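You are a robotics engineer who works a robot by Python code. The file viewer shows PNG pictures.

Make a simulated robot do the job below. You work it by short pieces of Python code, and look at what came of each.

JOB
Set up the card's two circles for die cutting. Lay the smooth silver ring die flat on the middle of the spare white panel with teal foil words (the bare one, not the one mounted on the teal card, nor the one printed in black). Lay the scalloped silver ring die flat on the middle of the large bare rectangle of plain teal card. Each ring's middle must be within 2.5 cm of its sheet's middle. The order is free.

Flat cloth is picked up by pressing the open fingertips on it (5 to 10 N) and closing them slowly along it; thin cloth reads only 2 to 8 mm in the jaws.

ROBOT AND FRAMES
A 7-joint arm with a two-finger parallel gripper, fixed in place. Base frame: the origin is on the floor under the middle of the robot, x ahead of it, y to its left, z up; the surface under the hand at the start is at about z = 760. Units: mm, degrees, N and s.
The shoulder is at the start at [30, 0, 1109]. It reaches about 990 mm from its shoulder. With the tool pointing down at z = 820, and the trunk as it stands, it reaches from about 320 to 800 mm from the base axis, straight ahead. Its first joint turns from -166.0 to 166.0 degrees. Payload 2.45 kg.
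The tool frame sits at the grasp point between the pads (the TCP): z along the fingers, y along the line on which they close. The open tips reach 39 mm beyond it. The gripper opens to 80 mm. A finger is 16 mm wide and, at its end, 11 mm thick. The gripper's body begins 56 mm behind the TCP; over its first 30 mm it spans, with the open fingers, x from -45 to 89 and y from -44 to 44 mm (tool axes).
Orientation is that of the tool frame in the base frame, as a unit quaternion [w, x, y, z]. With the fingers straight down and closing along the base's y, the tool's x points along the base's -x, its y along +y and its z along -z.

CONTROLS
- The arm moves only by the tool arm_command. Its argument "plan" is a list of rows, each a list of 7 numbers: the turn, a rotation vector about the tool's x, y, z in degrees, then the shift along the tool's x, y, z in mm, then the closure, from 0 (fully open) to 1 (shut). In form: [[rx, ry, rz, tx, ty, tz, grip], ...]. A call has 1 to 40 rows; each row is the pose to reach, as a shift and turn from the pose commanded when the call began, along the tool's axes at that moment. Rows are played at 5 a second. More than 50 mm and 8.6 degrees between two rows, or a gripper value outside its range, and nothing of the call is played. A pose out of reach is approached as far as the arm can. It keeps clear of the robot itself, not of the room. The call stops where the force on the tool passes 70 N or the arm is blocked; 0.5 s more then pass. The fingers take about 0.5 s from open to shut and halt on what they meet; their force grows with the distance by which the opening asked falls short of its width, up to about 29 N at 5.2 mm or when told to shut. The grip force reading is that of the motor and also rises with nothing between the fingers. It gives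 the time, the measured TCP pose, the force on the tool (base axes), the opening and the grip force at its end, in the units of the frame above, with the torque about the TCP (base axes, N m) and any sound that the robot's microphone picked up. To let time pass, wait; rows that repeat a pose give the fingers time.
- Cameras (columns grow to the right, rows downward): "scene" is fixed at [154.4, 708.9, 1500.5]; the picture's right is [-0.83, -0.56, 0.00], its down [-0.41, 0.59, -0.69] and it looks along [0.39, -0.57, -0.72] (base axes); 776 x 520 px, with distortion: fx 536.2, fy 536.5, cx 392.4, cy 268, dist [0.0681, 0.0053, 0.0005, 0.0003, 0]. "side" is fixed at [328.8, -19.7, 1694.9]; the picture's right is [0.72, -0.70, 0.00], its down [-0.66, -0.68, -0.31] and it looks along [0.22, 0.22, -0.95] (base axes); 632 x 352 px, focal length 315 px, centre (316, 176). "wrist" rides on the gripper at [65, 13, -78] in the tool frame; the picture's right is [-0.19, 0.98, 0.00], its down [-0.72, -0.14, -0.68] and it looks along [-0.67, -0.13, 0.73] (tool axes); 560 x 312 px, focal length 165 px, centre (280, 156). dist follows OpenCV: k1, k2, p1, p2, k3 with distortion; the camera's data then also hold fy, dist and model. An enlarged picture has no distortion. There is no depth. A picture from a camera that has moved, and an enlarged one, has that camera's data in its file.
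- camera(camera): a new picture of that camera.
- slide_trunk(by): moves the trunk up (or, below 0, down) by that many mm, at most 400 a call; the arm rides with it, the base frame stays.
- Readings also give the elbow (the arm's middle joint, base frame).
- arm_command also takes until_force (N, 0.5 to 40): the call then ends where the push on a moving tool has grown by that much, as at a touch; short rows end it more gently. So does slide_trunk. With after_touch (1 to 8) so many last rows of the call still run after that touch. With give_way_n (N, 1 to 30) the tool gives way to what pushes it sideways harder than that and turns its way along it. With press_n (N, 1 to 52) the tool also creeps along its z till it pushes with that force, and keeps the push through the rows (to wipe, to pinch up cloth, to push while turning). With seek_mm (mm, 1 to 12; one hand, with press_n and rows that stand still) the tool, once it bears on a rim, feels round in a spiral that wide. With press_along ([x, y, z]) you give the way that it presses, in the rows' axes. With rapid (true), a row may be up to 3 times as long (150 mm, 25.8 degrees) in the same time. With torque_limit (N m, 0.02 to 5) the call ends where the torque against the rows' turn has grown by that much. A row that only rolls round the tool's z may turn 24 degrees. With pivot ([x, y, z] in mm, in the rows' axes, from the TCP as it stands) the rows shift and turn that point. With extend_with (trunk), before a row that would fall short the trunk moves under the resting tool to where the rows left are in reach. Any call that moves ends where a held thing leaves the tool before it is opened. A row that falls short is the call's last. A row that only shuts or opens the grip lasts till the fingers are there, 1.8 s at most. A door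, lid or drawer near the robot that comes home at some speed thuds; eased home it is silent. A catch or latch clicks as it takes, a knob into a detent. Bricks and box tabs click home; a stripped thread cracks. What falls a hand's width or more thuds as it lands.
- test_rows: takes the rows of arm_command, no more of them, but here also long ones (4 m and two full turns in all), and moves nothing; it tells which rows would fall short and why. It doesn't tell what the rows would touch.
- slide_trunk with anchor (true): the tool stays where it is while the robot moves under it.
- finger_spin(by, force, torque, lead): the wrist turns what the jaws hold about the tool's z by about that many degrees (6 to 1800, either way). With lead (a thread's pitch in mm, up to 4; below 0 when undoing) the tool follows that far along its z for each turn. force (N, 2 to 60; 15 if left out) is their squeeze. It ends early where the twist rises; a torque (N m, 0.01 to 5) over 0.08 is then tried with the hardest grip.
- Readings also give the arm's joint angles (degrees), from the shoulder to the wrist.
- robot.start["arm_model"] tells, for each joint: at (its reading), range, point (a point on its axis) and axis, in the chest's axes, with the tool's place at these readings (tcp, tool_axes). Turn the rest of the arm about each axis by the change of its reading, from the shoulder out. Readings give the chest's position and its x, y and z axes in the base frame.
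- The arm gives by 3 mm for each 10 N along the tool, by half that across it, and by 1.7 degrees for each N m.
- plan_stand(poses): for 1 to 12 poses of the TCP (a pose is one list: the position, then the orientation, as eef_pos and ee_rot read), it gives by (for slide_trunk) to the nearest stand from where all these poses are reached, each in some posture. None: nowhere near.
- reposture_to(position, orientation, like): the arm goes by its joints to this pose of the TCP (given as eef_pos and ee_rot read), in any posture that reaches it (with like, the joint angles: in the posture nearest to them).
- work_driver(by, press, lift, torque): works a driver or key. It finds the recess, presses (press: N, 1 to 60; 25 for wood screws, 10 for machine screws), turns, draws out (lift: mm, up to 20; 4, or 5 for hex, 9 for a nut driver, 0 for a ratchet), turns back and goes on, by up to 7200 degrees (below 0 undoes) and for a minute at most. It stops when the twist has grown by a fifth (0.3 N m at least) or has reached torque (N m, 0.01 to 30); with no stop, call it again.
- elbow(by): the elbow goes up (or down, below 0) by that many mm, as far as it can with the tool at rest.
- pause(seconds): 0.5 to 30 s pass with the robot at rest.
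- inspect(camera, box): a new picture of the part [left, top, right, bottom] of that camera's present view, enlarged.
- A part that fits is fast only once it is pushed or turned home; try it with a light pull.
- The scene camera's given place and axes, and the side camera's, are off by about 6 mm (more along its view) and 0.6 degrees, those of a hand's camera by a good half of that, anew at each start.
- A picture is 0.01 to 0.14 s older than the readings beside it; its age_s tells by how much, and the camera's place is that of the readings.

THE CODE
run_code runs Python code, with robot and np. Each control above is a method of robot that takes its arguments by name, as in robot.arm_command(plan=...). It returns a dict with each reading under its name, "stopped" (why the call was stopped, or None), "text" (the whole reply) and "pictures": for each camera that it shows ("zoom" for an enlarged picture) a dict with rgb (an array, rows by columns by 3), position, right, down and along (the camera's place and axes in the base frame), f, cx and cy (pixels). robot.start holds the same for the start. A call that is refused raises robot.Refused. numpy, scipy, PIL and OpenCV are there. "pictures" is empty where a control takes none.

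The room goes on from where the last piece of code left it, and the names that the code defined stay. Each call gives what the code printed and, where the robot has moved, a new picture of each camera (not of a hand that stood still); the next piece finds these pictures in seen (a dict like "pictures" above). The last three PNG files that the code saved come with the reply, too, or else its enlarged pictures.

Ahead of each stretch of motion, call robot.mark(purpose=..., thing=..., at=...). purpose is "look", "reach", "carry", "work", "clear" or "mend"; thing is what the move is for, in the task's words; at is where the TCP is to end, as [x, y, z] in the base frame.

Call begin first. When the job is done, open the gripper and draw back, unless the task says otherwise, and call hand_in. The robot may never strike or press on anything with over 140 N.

Request:
begin()

```text
The code runs in /workdir/runs/start0.
time_s: 0.0
eef_pos: [574.5, 140.9, 974.4]
ee_rot: [0.0, 0.0, 1.0, 0.0]
ft_force: [-0.7, 0.6, 0.3]
torque: [-0.02, 0.02, -0.02]
grip_width: 80.1
gripper_force: 0.0
joint angles: [-10.8, 35.8, 5.2, 99.2, -4.3, 45.2, 18.0]
elbow: [294.4, 54.8, 1414.6]
trunk travel left (down, up): [-137.0, 403.0]
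chest position: [0.6, -0.1, 1108.5]
chest axes: [[1.0, 0.0, -0.0003], [0.0, 1.0, -0.0001], [0.0003, 0.0001, 1.0]]
at 0 s; pictures: scene, wrist, side
```

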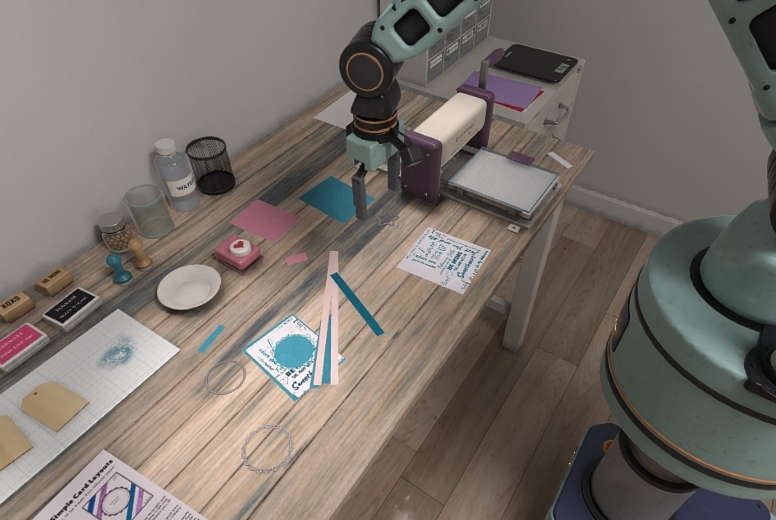

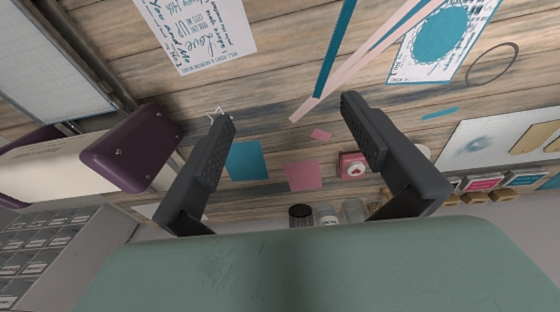

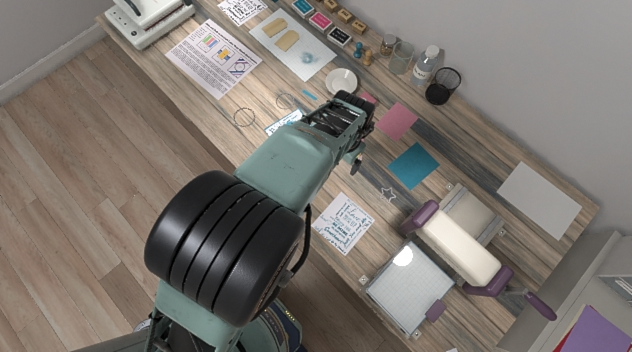

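```python
from PIL import Image
import json
print(robot.start.keys())
for k,v in robot.start['pictures'].items():
    print(k,{a:b for a,b in v.items() if a!='rgb'})
print(robot.start['arm_model'])
Z={}
def zoom(cam,box,name):
    r=robot.inspect(camera=cam,box=box)
    p=r['pictures']['zoom']
    Image.fromarray(np.array(p['rgb'],dtype=np.uint8)).save(name+'.png')
    Z[name]=p
    print(name,np.array(p['rgb']).shape,{a:b for a,b in p.items() if a!='rgb'})
    return p
zoom('scene',[185,340,305,420],'s1')
zoom('scene',[210,410,330,490],'s2')
zoom('scene',[380,210,510,300],'s3')
```

```text
dict_keys(['stopped', 'text', 'time_s', 'eef_pos', 'ee_rot', 'ft_force', 'torque', 'grip_width', 'gripper_force', 'joint angles', 'elbow', 'trunk travel left (down, up)', 'chest position', 'chest axes', 'pictures', 'arm_model'])
scene {'position': array([ 154.4,  708.9, 1500.5]), 'right': array([-0.8256, -0.5642,  0.    ]), 'down': array([-0.4058,  0.5938, -0.6948]), 'along': array([ 0.392 , -0.5736, -0.7192]), 'f': 536.2, 'cx': 392.4, 'cy': 268.0, 'fy': 536.5, 'dist': array([0.0681, 0.0053, 0.0005, 0.0003, 0.    ]), 'model': 'radial', 'age_s': 0.045}
wrist {'position': array([ 508.8,  155.6, 1051.1]), 'right': array([ 1.937e-01,  9.810e-01, -6.000e-04]), 'down': array([ 0.7179, -0.1413,  0.6817]), 'along': array([ 0.6687, -0.1324, -0.7316]), 'f': 164.8, 'cx': 280.0, 'cy': 156.0, 'age_s': 0.03}
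side {'position': array([ 328.8,  -19.7, 1694.9]), 'right': array([ 0.7181, -0.6959,  0.    ]), 'down': array([-0.6616, -0.6827, -0.3101]), 'along': array([ 0.2158,  0.2227, -0.9507]), 'f': 315.2, 'cx': 316.0, 'cy': 176.0, 'age_s': 0.026}
{'at': [-10.75, 35.78, 5.18, 99.2, -4.27, 45.21, 17.97], 'range': [[-164.0, 164.0], [-84.0, 118.0], [-147.0, 147.0], [2.0, 147.0], [-164.0, 164.0], [-115.0, 115.0], [-172.0, 172.0]], 'point': [[29.7, -0.1, -172.8], [29.6, -0.1, 0.3], [99.5, 13.2, 99.0], [293.2, 53.6, 306.4], [401.5, 85.6, 250.0], [573.4, 141.4, 70.7], [573.4, 141.4, 0.7]], 'axis': [[0.0003, 0.0001, -1.0], [-0.1866, 0.9824, 0.0], [0.5741, 0.109, 0.8115], [-0.2578, 0.9648, 0.0528], [0.6753, 0.219, -0.7043], [-0.3085, 0.9512, -0.0001], [0.0003, 0.0, -1.0]], 'slides': [False, False, False, False, False, False, False], 'tcp': [573.4, 141.4, -133.0], 'tool_axes': [[-1.0, 0.0001, -0.0003], [0.0001, 1.0, 0.0], [0.0003, 0.0, -1.0]]}
s1 (519, 776, 3) {'position': array([ 154.4,  708.9, 1500.5]), 'right': array([-0.8256, -0.5642,  0.    ]), 'down': array([-0.4058,  0.5938, -0.6948]), 'along': array([ 0.392 , -0.5736, -0.7192]), 'f': 3495.6, 'cx': 1339.5, 'cy': -463.5, 'age_s': 0.045}
s2 (519, 776, 3) {'position': array([ 154.4,  708.9, 1500.5]), 'right': array([-0.8256, -0.5642,  0.    ]), 'down': array([-0.4058,  0.5938, -0.6948]), 'along': array([ 0.392 , -0.5736, -0.7192]), 'f': 3511.2, 'cx': 1179.7, 'cy': -916.1, 'age_s': 0.045}
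s3 (519, 776, 3) {'position': array([ 154.4,  708.9, 1500.5]), 'right': array([-0.8256, -0.5642,  0.    ]), 'down': array([-0.4058,  0.5938, -0.6948]), 'along': array([ 0.392 , -0.5736, -0.7192]), 'f': 3100.5, 'cx': 84.9, 'cy': 334.7, 'age_s': 0.045}
at 0 s; pictures: s1.png, s2.png, s3.png
```

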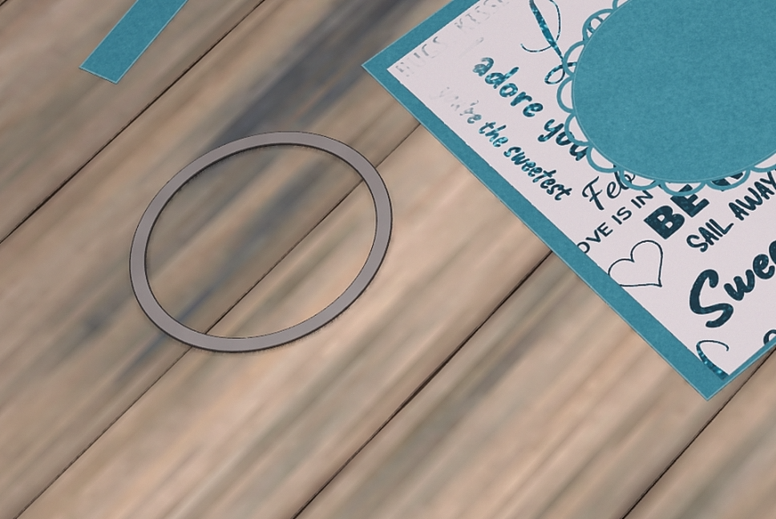

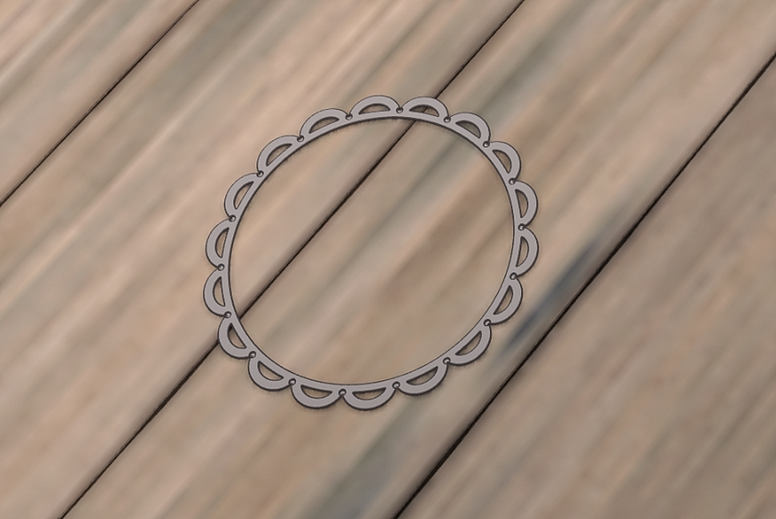

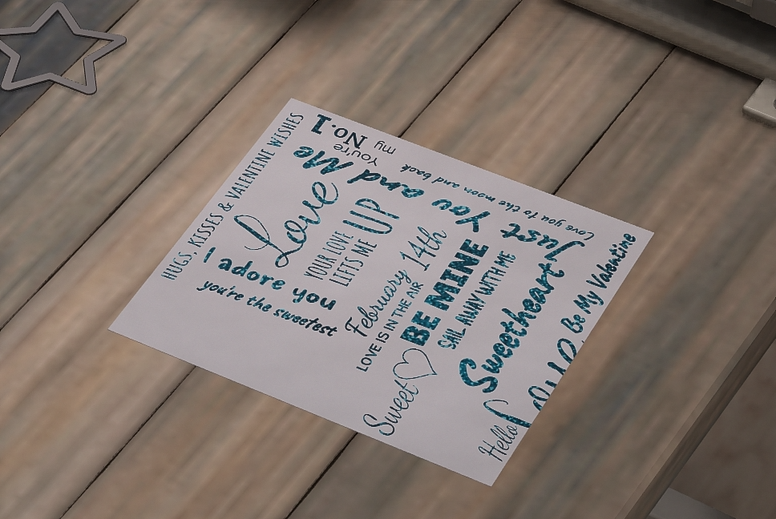

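```python
zoom('side',[220,80,320,140],'d1')
zoom('side',[300,130,460,265],'d2')
zoom('scene',[280,160,400,240],'s4')
```

```text
d1 (352, 632, 3) {'position': array([ 328.8,  -19.7, 1694.9]), 'right': array([ 0.7181, -0.6959,  0.    ]), 'down': array([-0.6616, -0.6827, -0.3101]), 'along': array([ 0.2158,  0.2227, -0.9507]), 'f': 1848.9, 'cx': 585.9, 'cy': 563.2, 'age_s': 0.026}
d2 (352, 632, 3) {'position': array([ 328.8,  -19.7, 1694.9]), 'right': array([ 0.7181, -0.6959,  0.    ]), 'down': array([-0.6616, -0.6827, -0.3101]), 'along': array([ 0.2158,  0.2227, -0.9507]), 'f': 821.7, 'cx': 149.1, 'cy': 119.9, 'age_s': 0.026}
s4 (519, 776, 3) {'position': array([ 154.4,  708.9, 1500.5]), 'right': array([-0.8256, -0.5642,  0.    ]), 'down': array([-0.4058,  0.5938, -0.6948]), 'along': array([ 0.392 , -0.5736, -0.7192]), 'f': 3477.7, 'cx': 726.5, 'cy': 699.4, 'age_s': 0.045}
at 0 s; pictures: d1.png, d2.png, s4.png
```

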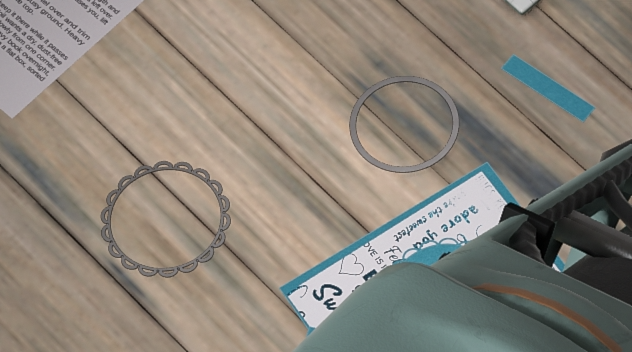

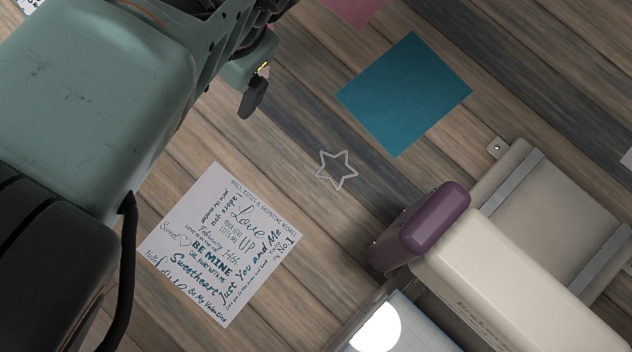

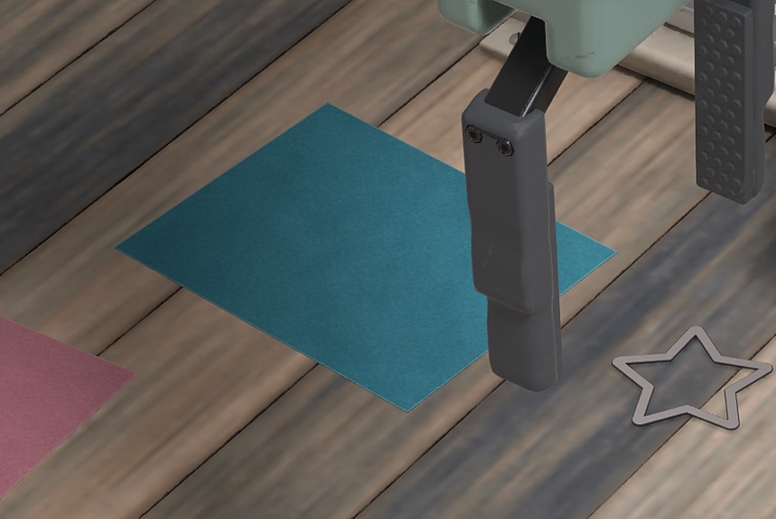

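```python
zoom('wrist',[440,20,550,100],'w1')
zoom('side',[200,0,290,50],'d3')
zoom('wrist',[120,0,400,200],'w2')
```

```text
w1 (312, 560, 3) {'position': array([ 508.8,  155.6, 1051.1]), 'right': array([ 1.937e-01,  9.810e-01, -6.000e-04]), 'down': array([ 0.7179, -0.1413,  0.6817]), 'along': array([ 0.6687, -0.1324, -0.7316]), 'f': 642.8, 'cx': -532.0, 'cy': 530.4, 'age_s': 0.03}
d3 (352, 632, 3) {'position': array([ 328.8,  -19.7, 1694.9]), 'right': array([ 0.7181, -0.6959,  0.    ]), 'down': array([-0.6616, -0.6827, -0.3101]), 'along': array([ 0.2158,  0.2227, -0.9507]), 'f': 2213.1, 'cx': 814.6, 'cy': 1235.9, 'age_s': 0.026}
w2 (312, 560, 3) {'position': array([ 508.8,  155.6, 1051.1]), 'right': array([ 1.937e-01,  9.810e-01, -6.000e-04]), 'down': array([ 0.7179, -0.1413,  0.6817]), 'along': array([ 0.6687, -0.1324, -0.7316]), 'f': 257.1, 'cx': 311.2, 'cy': 243.4, 'age_s': 0.03}
at 0 s; pictures: w1.png, d3.png, w2.png
```

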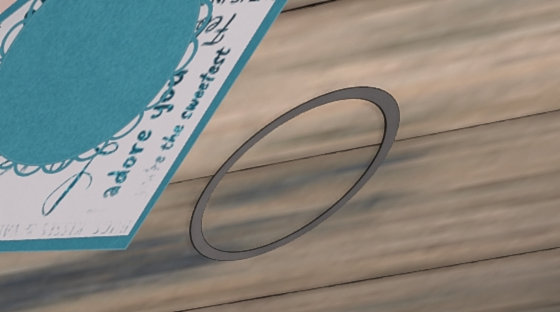

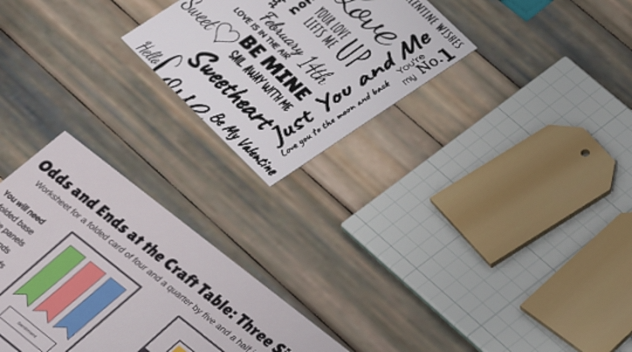

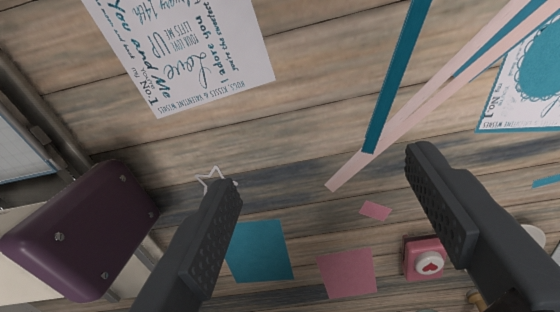

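```python
def ray(p,u,v):
    d=np.array(p['along'])+np.array(p['right'])*(u-p['cx'])/p['f']+np.array(p['down'])*(v-p['cy'])/p['f']
    return np.array(p['position'],float),d/np.linalg.norm(d)
def onz(p,u,v,z=760):
    o,d=ray(p,u,v); return o+d*(z-o[2])/d[2]
def tri(obs):
    A=np.zeros((3,3));b=np.zeros(3)
    for p,u,v in obs:
        o,d=ray(p,u,v);M=np.eye(3)-np.outer(d,d);A+=M;b+=M@o
    x=np.linalg.solve(A,b)
    res=[np.linalg.norm(np.cross(x-ray(p,u,v)[0],ray(p,u,v)[1])) for p,u,v in obs]
    return x.round(1),np.round(res,1)
def proj(p,X):
    d=np.array(X,float)-np.array(p['position']);z=d@np.array(p['along'])
    return np.stack([p['cx']+p['f']*(d@np.array(p['right']))/z,p['cy']+p['f']*(d@np.array(p['down']))/z],-1)
np.set_printoptions(suppress=True,precision=1)
print('smooth',tri([(Z['s1'],261,241),(Z['d1'],404.5,123.5)]),tri([(Z['s1'],261,241),(Z['d1'],404.5,123.5),(Z['w1'],290,178)]))
print(onz(Z['s1'],261,241),onz(Z['d1'],404.5,123.5),onz(Z['w1'],290,178))
print('scal',tri([(Z['s2'],371,251),(Z['d1'],166,219)]),onz(Z['s2'],371,251),onz(Z['d1'],166,219))
print('panel')
for a,b in [((291,98),(303,235)),((654,233),(226,328)),((492,486),(136,251)),((108,329),(215,161))]:
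    print(tri([(Z['s3'],*a),(Z['d2'],*b)]),onz(Z['s3'],*a),onz(Z['d2'],*b))
print(onz(Z['w2'],158,118),onz(Z['w2'],275,81))
print('teal')
for a,b in [((328,103),(472,91)),((616,252),(396,157)),((408,411),(335,95)),((115,247),(412,30))]:
    print(tri([(Z['s4'],*a),(Z['d2'],*b)]),onz(Z['s4'],*a),onz(Z['d2'],*b))
print(onz(Z['w2'],280,219),onz(Z['w2'],293,279),onz(Z['w2'],236,282))
print('card corners')
print(tri([(Z['s1'],362,65),(Z['d1'],486,162),(Z['w1'],128,248)]),onz(Z['s1'],362,65),onz(Z['d1'],486,162),onz(Z['w1'],128,248))
print(tri([(Z['s1'],709,400),(Z['d1'],280,289)]))
import cv2
def ortho(p,c,half=60,s=6,z=760):
    n=int(2*half*s)
    # image: up = +x, left = +y
    ii,jj=np.mgrid[0:n,0:n]
    X=np.stack([c[0]+half-(ii+.5)/s,c[1]+half-(jj+.5)/s,np.full((n,n),z)],-1)
    uv=proj(p,X).astype(np.float32)
    return cv2.remap(np.array(p['rgb'],dtype=np.uint8),uv[...,0]-.5,uv[...,1]-.5,cv2.INTER_CUBIC)
c1=onz(Z['s1'],261,241);c2=onz(Z['s2'],371,251)
im=np.vstack([np.hstack([ortho(Z[k],c1,s=4) for k in['s1','d1','w1']]),np.hstack([ortho(Z[k],c2,s=4) for k in['s2','d1','w1']])])
Image.fromarray(im).save('o.png')
```

```text
smooth (array([650.6, 465.7, 752.1]), array([3.6, 3.6])) (array([646.7, 466.6, 759.7]), array([4.4, 5.6, 3.7]))
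[641.3 467.7 760. ] [651.5 463.6 760. ] [646.4 471.3 760. ]
scal (array([511.2, 515.4, 750.9]), array([3.7, 3.7])) [503. 517. 760.] [512.9 512.  760. ]
panel
(array([568.7, -23.7, 756.9]), array([3.2, 3.2])) [563.6 -20.8 760. ] [571.1 -22.8 760. ]
(array([429.8, -34.7, 756.5]), array([4.3, 4.3])) [424.2 -31.8 760. ] [433.7 -33.6 760. ]
(array([418.7,  96.8, 754.9]), array([3.1, 3.1])) [413.8 100.6 760. ] [421.1  97.  760. ]
(array([559.2, 108.3, 755.4]), array([3.3, 3.3])) [553.2 111.8 760. ] [561.3 108.7 760. ]
[564.4 -21.7 760. ] [555.9 110.2 760. ]
teal
(array([845.7, -47.1, 758.1]), array([2.5, 2.5])) [840.8 -44.8 760. ] [847.3 -46.3 760. ]
(array([714.9, -37.7, 756.8]), array([4.4, 4.4])) [707.5 -34.2 760. ] [718.1 -36.4 760. ]
(array([723.2,  65. , 754.8]), array([3.3, 3.3])) [715.5  69.6 760. ] [724.4  65.7 760. ]
(array([856. ,  55.8, 756.4]), array([2.8, 2.8])) [849.1  59.3 760. ] [857.   56.5 760. ]
[719.8  68.6 760. ] [853.5  54.4 760. ] [841.9 -48.3 760. ]
card corners
(array([663.9, 415.1, 760.2]), array([4.2, 4.9, 3.5])) [658.9 416.  760. ] [668.  412.5 760. ] [664.6 420.  760. ]
(array([528.6, 436.3, 751.9]), array([3.7, 3.7]))
at 0 s; pictures: o.png
```

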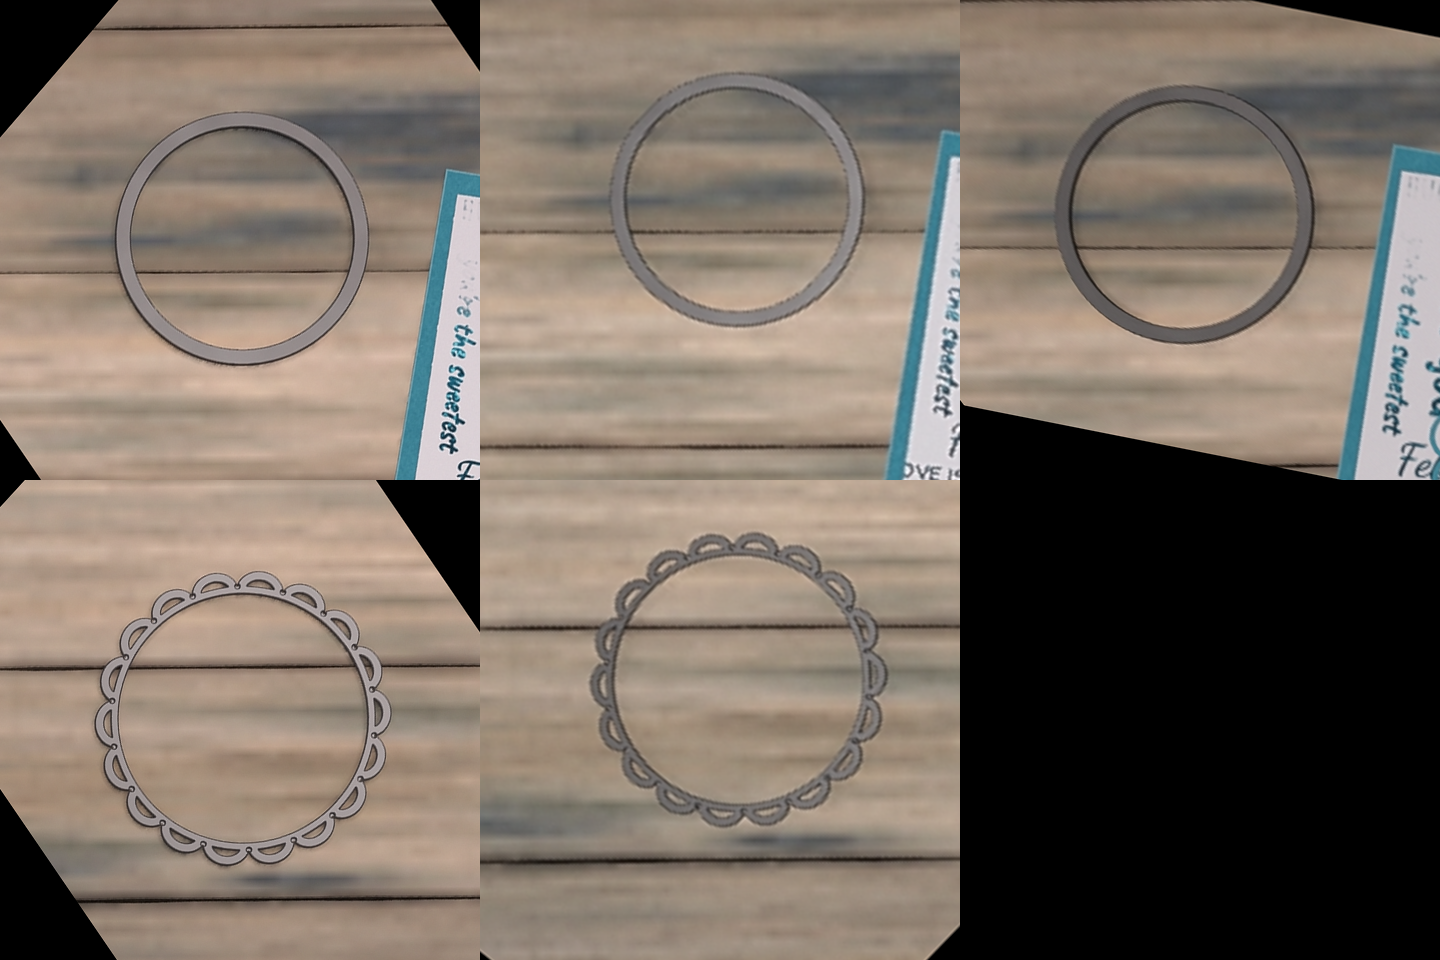

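```python
zoom('scene',[320,125,450,230],'g1')
zoom('wrist',[170,100,270,200],'g2')
zoom('wrist',[320,80,420,180],'g3')
```

```text
g1 (519, 776, 3) {'position': array([ 154.4,  708.9, 1500.5]), 'right': array([-0.8, -0.6,  0. ]), 'down': array([-0.4,  0.6, -0.7]), 'along': array([ 0.4, -0.6, -0.7]), 'f': 2669.7, 'cx': 424.8, 'cy': 708.2, 'age_s': 0.045}
g2 (312, 560, 3) {'position': array([ 508.8,  155.6, 1051.1]), 'right': array([ 0.2,  1. , -0. ]), 'down': array([ 0.7, -0.1,  0.7]), 'along': array([ 0.7, -0.1, -0.7]), 'f': 514.2, 'cx': 467.2, 'cy': 174.7, 'age_s': 0.03}
g3 (312, 560, 3) {'position': array([ 508.8,  155.6, 1051.1]), 'right': array([ 0.2,  1. , -0. ]), 'down': array([ 0.7, -0.1,  0.7]), 'along': array([ 0.7, -0.1, -0.7]), 'f': 514.2, 'cx': -0.8, 'cy': 237.1, 'age_s': 0.03}
at 0 s; pictures: g1.png, g2.png, g3.png
```

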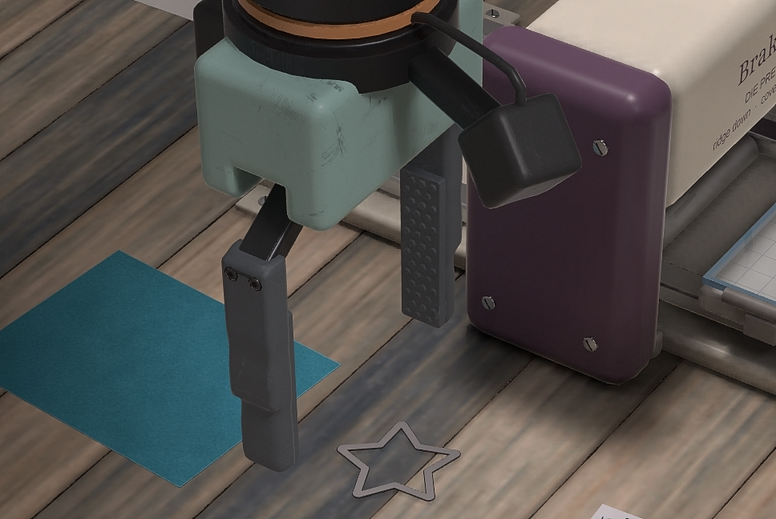

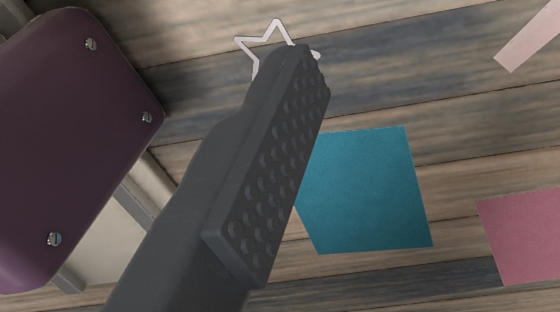

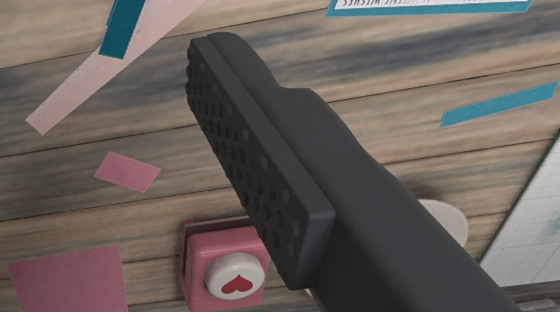

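```python
from scipy.spatial.transform import Rotation as Rot
from PIL import ImageDraw
def Rq(q): return Rot.from_quat([q[1],q[2],q[3],q[0]])
def qR(R):
    q=R.as_quat();return [q[3],q[0],q[1],q[2]]
st=robot.start
def overlay(p,st,w=80,tz=39,sc=2):
    im=Image.fromarray(np.array(p['rgb'],dtype=np.uint8));im=im.resize((im.width*sc,im.height*sc),Image.BICUBIC)
    im=im.point(lambda v:int(255*(v/255)**0.6))
    d=ImageDraw.Draw(im);R=Rq(st['ee_rot']);t=np.array(st['eef_pos'])
    for s in(-1,1):
        pts=[[8,s*w/2,tz-45],[8,s*w/2,tz],[-8,s*w/2,tz],[-8,s*w/2,tz-45]]
        uv=proj(p,R.apply(pts)+t)*sc
        d.line([tuple(a) for a in uv],fill=(255,0,0))
        uv=proj(p,R.apply([[8,s*w/2,tz],[8,s*(w/2+11),tz]])+t)*sc
        d.line([tuple(a) for a in uv],fill=(0,255,0))
    return im
overlay(Z['g2'],st).save('a.png');overlay(Z['g3'],st).save('b.png');overlay(Z['g1'],st).save('c.png')
R0=Rq([0,0,1,0])
def Ry(yaw): return Rot.from_euler('z',yaw,degrees=True)*R0
for poses in [[[646,468,799]+qR(Ry(30)),[492,39,799]+qR(Ry(0)),[508,516,799]+qR(Ry(40)),[783,10,799]+qR(Ry(0)),[783,10,860]+qR(Ry(0)),[646,468,860]+qR(Ry(30))]]:
    print(robot.plan_stand(poses=poses)['text'])
```

```text
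by: None
at 0 s; pictures: scene, wrist, side, a.png, b.png, c.png
```

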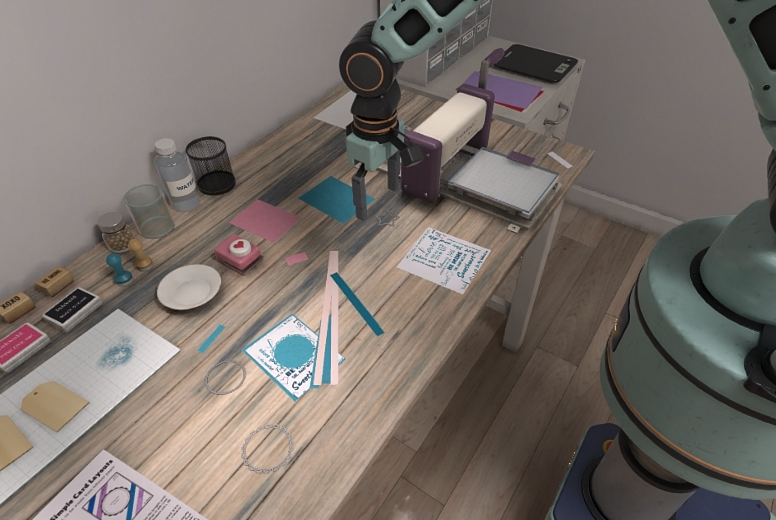

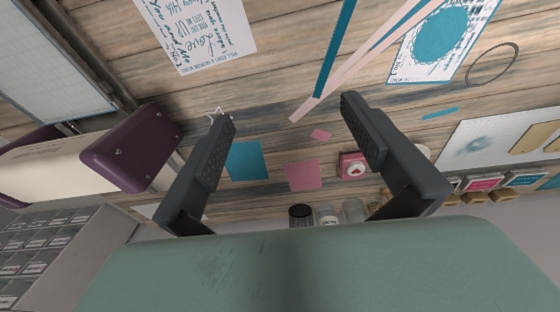

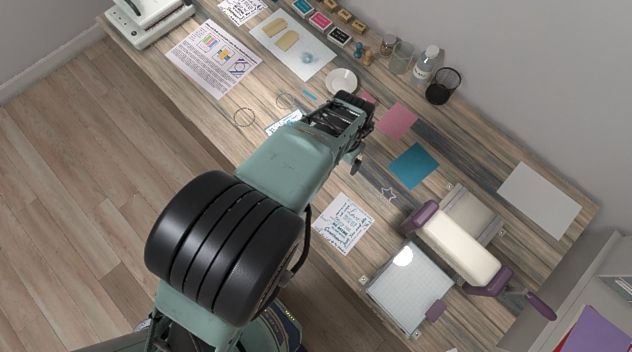

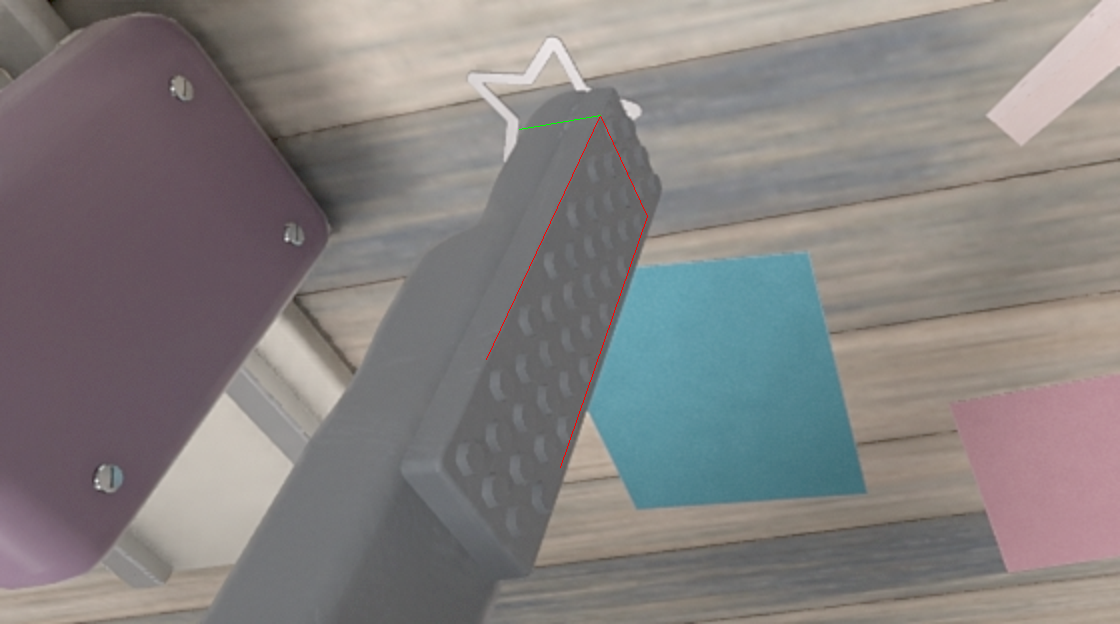

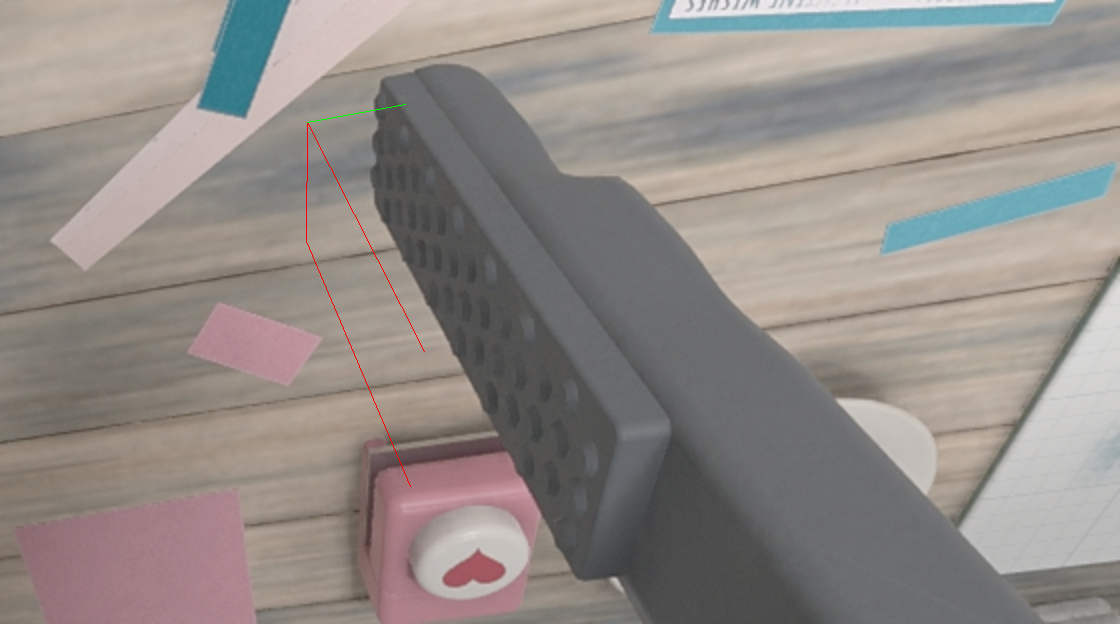

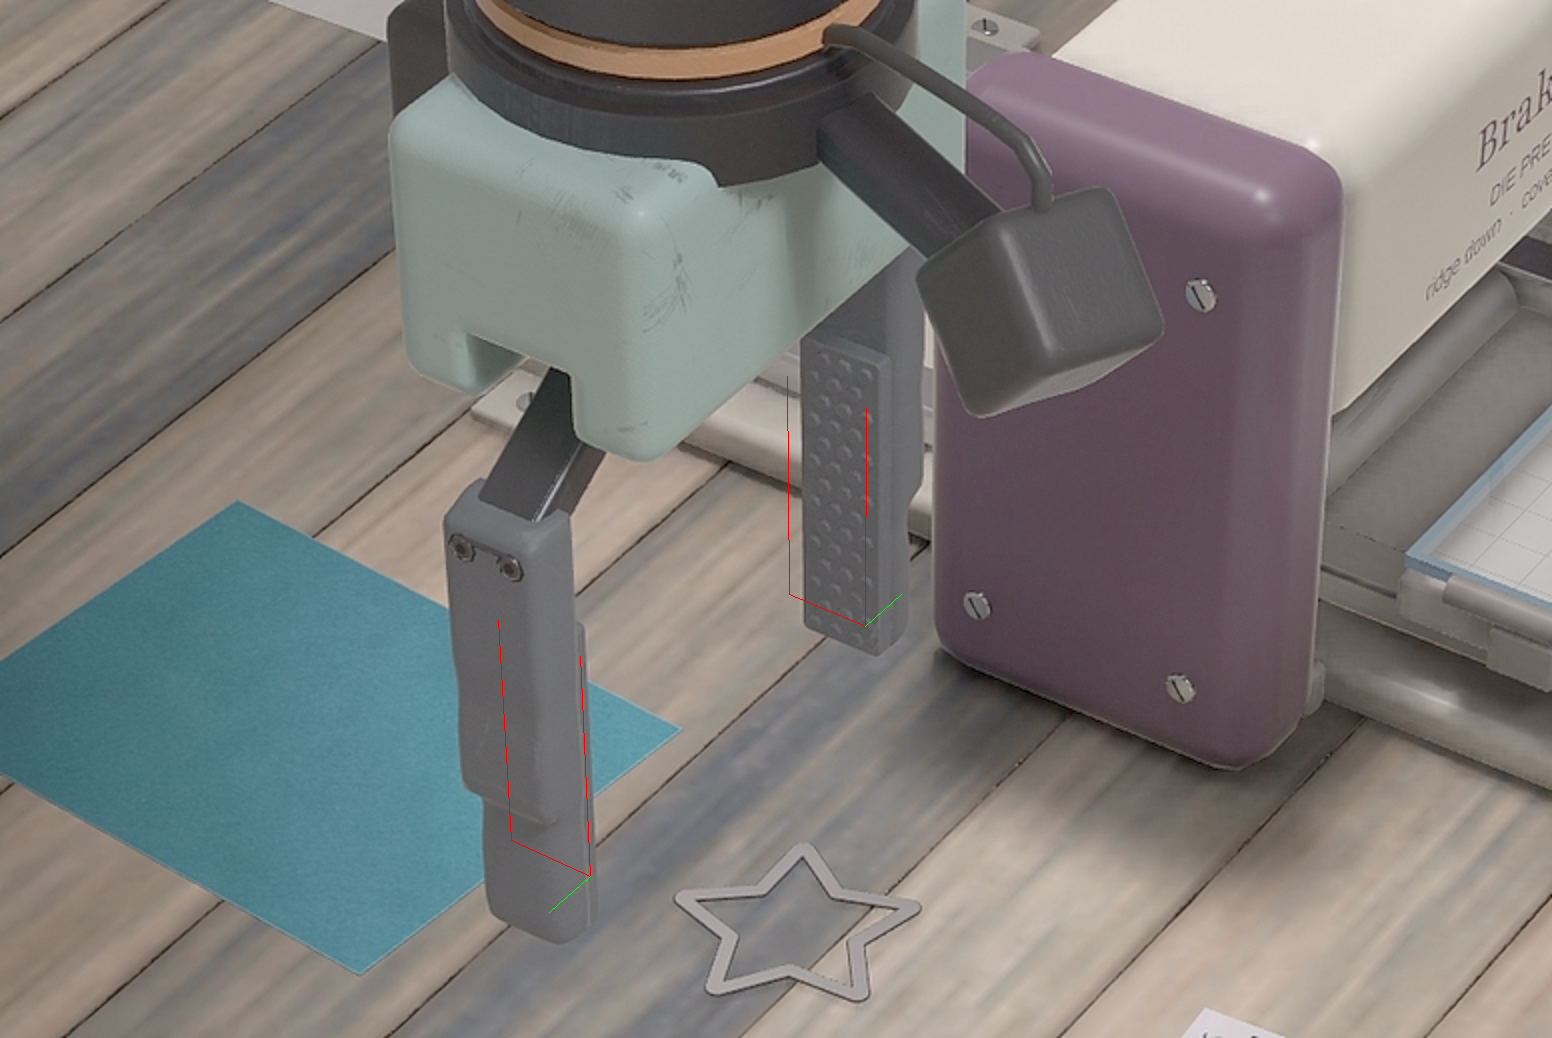

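```python
np.set_printoptions(suppress=True,precision=2)
def rel(p0,R0_,p,R,g):
    return list((R0_.inv()*R).as_rotvec(degrees=True))+list(R0_.inv().apply(np.array(p,float)-np.array(p0,float)))+[g]
P0=np.array(st['eef_pos']);
for p,y in [([646,468,799],30),([646,468,830],30),([646,468,860],30),([492,39,799],0),([508,516,799],40),([783,10,799],0),([783,10,860],0),([640,460,799],30),([622,450,799],-53),([622,450,799],127)]:
    print(p,y,robot.plan_stand(poses=[p+qR(Ry(y))])['text'],'|',robot.test_rows(plan=[rel(P0,R0,p,Ry(y),0)])['text'])
```

```text
[646, 468, 799] 30 by: None | every row is in reach
[646, 468, 830] 30 by: None | every row is in reach
[646, 468, 860] 30 by: None | every row is in reach
[492, 39, 799] 0 by: 0.0 | every row is in reach
[508, 516, 799] 40 by: -100.0 | every row is in reach
[783, 10, 799] 0 by: None | every row is in reach
[783, 10, 860] 0 by: None | every row is in reach
[640, 460, 799] 30 by: None | every row is in reach
[622, 450, 799] -53 by: -100.0 | every row is in reach
[622, 450, 799] 127 by: -100.0 | every row is in reach
at 0 s; pictures: scene, wrist, side
```

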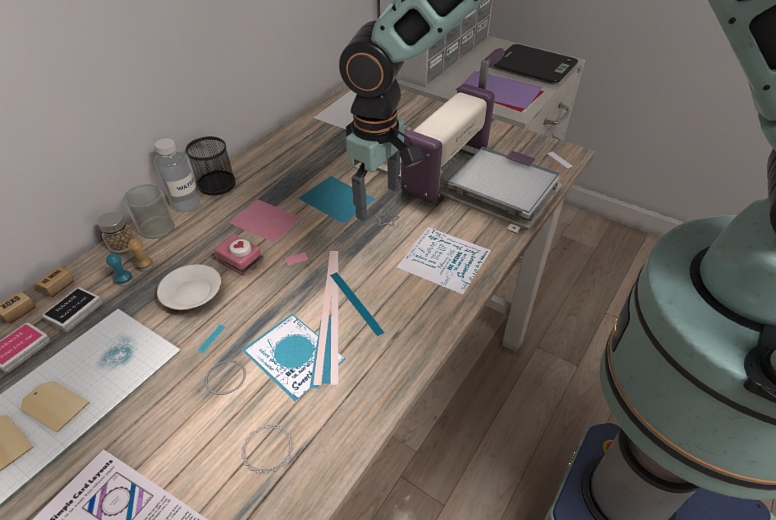

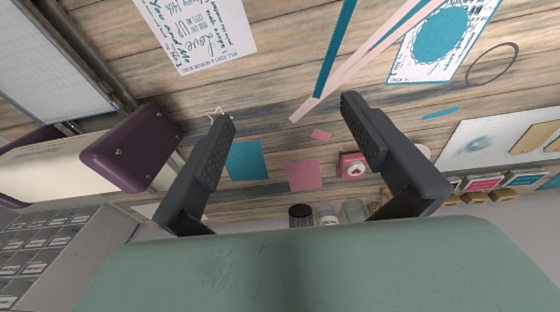

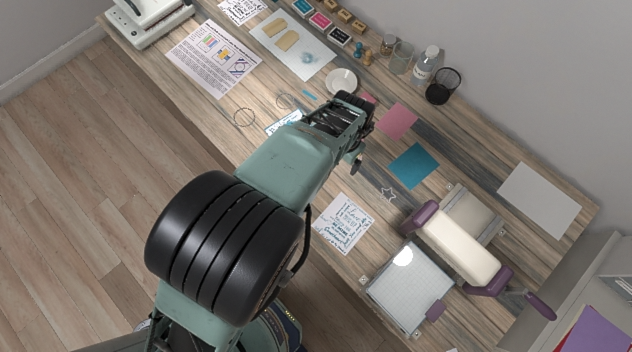

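```python
from scipy.optimize import least_squares
AM=st['arm_model']
def fk(q):
    R=np.eye(3);t=np.zeros(3);pts=[]
    for i in range(7):
        a=np.array(AM['axis'][i]);p=np.array(AM['point'][i])
        pts.append(R@p+t)
        Ri=Rot.from_rotvec(a/np.linalg.norm(a)*np.radians(q[i]-AM['at'][i])).as_matrix()
        t=t+R@(p-Ri@p);R=R@Ri
    return R@np.array(AM['tcp'])+t,R@np.array(AM['tool_axes']).T,np.array(pts)
def ik(p,R,ch):
    def f(q):
        a,b,_=fk(q)
        return np.r_[a+[0.6,-0.1,ch]-p,5*(Rot.from_matrix(b).inv()*R).as_rotvec(degrees=True),0.01*q[2]]
    rg=np.array(AM['range'])
    s=least_squares(f,AM['at'],bounds=(rg[:,0],rg[:,1]))
    return s.x.round(0),round(np.linalg.norm(s.fun[:3]),1)
for ch in (1108.5,1060,1020):
    for p,y in [([646,468,799],35),([652,472,799],35),([783,10,799],0),([492,39,799],0),([508,516,799],40)]:
        print(ch,p,ik(np.array(p),Ry(y),ch))
zoom('wrist',[205,105,257,135],'g4');zoom('wrist',[322,84,374,114],'g5')
for k in('g4','g5'):
    im=Image.fromarray(np.array(Z[k]['rgb'],dtype=np.uint8)).resize((1120,624),Image.BICUBIC).point(lambda v:int(min(255,255*(v/160)**0.8)));im.save(k+'.png')
```

```text
1108.5 [646, 468, 799] (array([-37.,  87.,   0.,  22.,   0.,  71.,   2.]), np.float64(0.0))
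1108.5 [652, 472, 799] (array([-37.,  92.,   0.,  12.,  -0.,  76.,   2.]), np.float64(2.7))
1108.5 [783, 10, 799] (array([-1., 79., -0., 40., -0., 61.,  1.]), np.float64(0.0))
1108.5 [492, 39, 799] (array([ -5.,  48.,   0., 117.,  -0.,  15.,   5.]), np.float64(0.0))
1108.5 [508, 516, 799] (array([-47.,  69.,   0.,  61.,   0.,  49.,   7.]), np.float64(0.0))
1060 [646, 468, 799] (array([-37.,  81.,   0.,  28.,   0.,  71.,   2.]), np.float64(0.0))
1060 [652, 472, 799] (array([-37.,  86.,   0.,  18.,   0.,  77.,   2.]), np.float64(0.0))
1060 [783, 10, 799] (array([-1., 74., -0., 43., -0., 63.,  1.]), np.float64(0.0))
1060 [492, 39, 799] (array([ -5.,  41.,   0., 119.,  -0.,  20.,   5.]), np.float64(0.0))
1060 [508, 516, 799] (array([-47.,  64.,   0.,  63.,   0.,  52.,   7.]), np.float64(0.0))
1020 [646, 468, 799] (array([-37.,  77.,   0.,  30.,   0.,  73.,   2.]), np.float64(0.0))
1020 [652, 472, 799] (array([-37.,  81.,   0.,  22.,   0.,  77.,   2.]), np.float64(0.0))
1020 [783, 10, 799] (array([-1., 70., -0., 44., -0., 66.,  1.]), np.float64(0.0))
1020 [492, 39, 799] (array([ -5.,  36.,   0., 119.,  -0.,  25.,   5.]), np.float64(0.0))
1020 [508, 516, 799] (array([-47.,  61.,   0.,  64.,   0.,  55.,   7.]), np.float64(0.0))
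g4 (312, 560, 3) {'position': array([ 508.8,  155.6, 1051.1]), 'right': array([ 0.19,  0.98, -0.  ]), 'down': array([ 0.72, -0.14,  0.68]), 'along': array([ 0.67, -0.13, -0.73]), 'f': 1714.0, 'cx': 789.6, 'cy': 530.4, 'age_s': 0.03}
g5 (312, 560, 3) {'position': array([ 508.8,  155.6, 1051.1]), 'right': array([ 0.19,  0.98, -0.  ]), 'down': array([ 0.72, -0.14,  0.68]), 'along': array([ 0.67, -0.13, -0.73]), 'f': 1714.0, 'cx': -427.2, 'cy': 748.8, 'age_s': 0.03}
at 0 s; pictures: g4.png, g5.png
```

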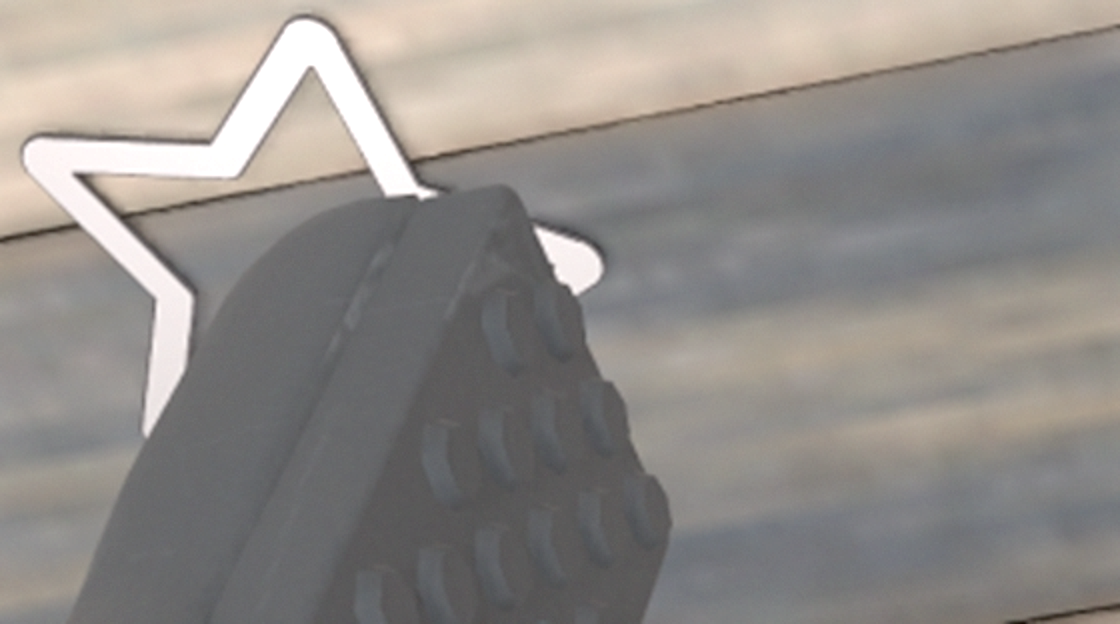

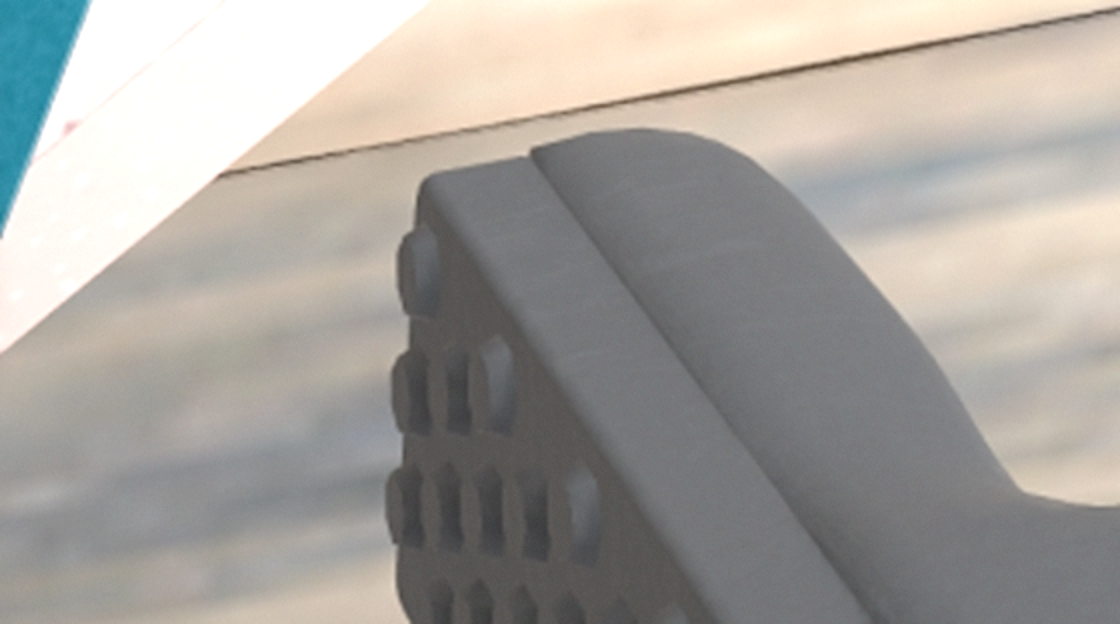

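```python
pw=st['pictures']['wrist']
Rc0=R0.inv().as_matrix()@np.array([pw['right'],pw['down'],pw['along']]).T
tc0=R0.inv().apply(np.array(pw['position'])-P0)
print(tc0)
obs=[('g4',510,187,1,-1,0),('g4',668,535,-1,-1,0),('g2',442,470,1,-1,1),('g2',528,572,-1,-1,1),
     ('g5',422,180,1,1,0),('g5',402,590,-1,1,0),('g3',620,435,1,1,1),('g3',578,577,-1,1,1)]
def res(x,hg):
    t=tc0+x[:3];Rc=Rot.from_rotvec(x[3:6],degrees=True).as_matrix()@Rc0
    r=[]
    for k,u,v,sx,sy,up in obs:
        X=np.array([sx*x[6],sy*hg,39-up*x[7]]);d=Rc.T@(X-t);p=Z[k]
        r+=[(d[0]/d[2]-(u/2-p['cx'])/p['f'])*d[2]/0.3,(d[1]/d[2]-(v/2-p['cy'])/p['f'])*d[2]/0.3]
    return np.r_[r,x[3:6]/0.3,x[:3]/6]
for hg in(40,40.6,41.5):
    s=least_squares(res,[0,0,0,0,0,0,8,55],args=(hg,));print(hg,s.x,tc0+s.x[:3],s.fun[:16]*.3)
```

```text
[ 65.7  14.7 -76.7]
40 [-6.98 -6.01  6.76  0.01 -0.11  0.18  7.27 57.77] [ 58.72   8.69 -69.94] [ 0.04  0.14 -0.07 -0.19 -0.06 -0.32  0.09  0.21 -0.02  0.13 -0.08 -0.01
 -0.02 -0.03  0.11  0.08]
40.6 [-6.1  -5.87  5.14  0.01 -0.12  0.18  7.38 58.63] [ 59.6    8.83 -71.56] [ 0.04  0.14 -0.07 -0.19 -0.06 -0.33  0.1   0.21 -0.01  0.13 -0.08 -0.01
 -0.02 -0.03  0.11  0.08]
41.5 [-4.77 -5.67  2.71  0.02 -0.12  0.19  7.54 59.91] [ 60.93   9.03 -73.99] [ 0.03  0.15 -0.08 -0.2  -0.07 -0.33  0.1   0.22 -0.01  0.13 -0.08 -0.01
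 -0.02 -0.03  0.11  0.08]
at 0 s; pictures: none, as the robot has not moved
```

```python
s=least_squares(res,[0,0,0,0,0,0,8,55],args=(41.8,));CAL=s.x;print(CAL)
CP=np.array([574.2,141.3,975.0]);CR=R0;CG=0.0
def ease(n):
    t=np.arange(1,n+1)/n;return 0.5-0.5*np.cos(np.pi*t)
def go(p,R=None,g=None,n=None,**kw):
    global CP,CR,CG,last
    p=np.array(p,float);R=CR if R is None else R;g=CG if g is None else g
    rv=(CR.inv()*R).as_rotvec()
    if n is None:n=int(max(3,np.ceil(np.linalg.norm(p-CP)*1.57/45),np.ceil(np.degrees(np.linalg.norm(rv))*1.57/8)))
    rows=[rel(CP,CR,CP+(p-CP)*e,CR*Rot.from_rotvec(rv*e),float(CG+(g-CG)*e)) for e in ease(n)]
    for r_ in rows: r_[6]=float(g)
    last=robot.arm_command(plan=[[float(a) for a in r_] for r_ in rows],**kw)
    CP,CR,CG=p,R,g
    print(last['text']);return last
robot.mark(purpose='reach',thing='smooth silver ring die',at=[650,464,835])
rA=go([650,464,920],Ry(45),0.11)
rB=robot.slide_trunk(by=-85);print(rB['text']);CP=CP+[0,0,-85]
```

```text
[-4.33 -5.6   1.9   0.02 -0.12  0.19  7.6  60.34]
time_s: 3.0
eef_pos: [649.0, 463.6, 919.1]
ee_rot: [-0.002, -0.385, 0.923, -0.001]
ft_force: [-1.2, -0.7, 0.2]
torque: [0.02, 0.04, 0.03]
grip_width: 70.6
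gripper_force: 0.1
joint angles: [-33.4, 75.0, 13.9, 29.8, -13.9, 76.2, -4.7]
elbow: [360.3, 231.0, 1176.0]
joints allow a turn about the tool's z of: [180.0, -170.0]
trunk travel left (down, up): [-137.0, 403.0]
chest position: [0.6, -0.0, 1108.5]
chest axes: [[1.0, 0.0, -0.0004], [0.0, 1.0, -0.0002], [0.0004, 0.0002, 1.0]]
time_s: 4.7
eef_pos: [649.3, 464.6, 834.8]
ee_rot: [-0.001, -0.385, 0.923, -0.001]
ft_force: [0.6, 0.5, 0.2]
torque: [0.03, -0.02, 0.0]
grip_width: 70.6
gripper_force: 0.1
joint angles: [-33.2, 75.1, 14.9, 29.9, -14.9, 76.1, -4.4]
elbow: [359.3, 225.7, 1097.2]
trunk travel left (down, up): [-52.0, 488.0]
chest position: [0.1, 1.0, 1025.2]
chest axes: [[1.0, 0.0, -0.0003], [0.0, 1.0, -0.0001], [0.0003, 0.0001, 1.0]]
at 5 s; pictures: scene, wrist, side
```

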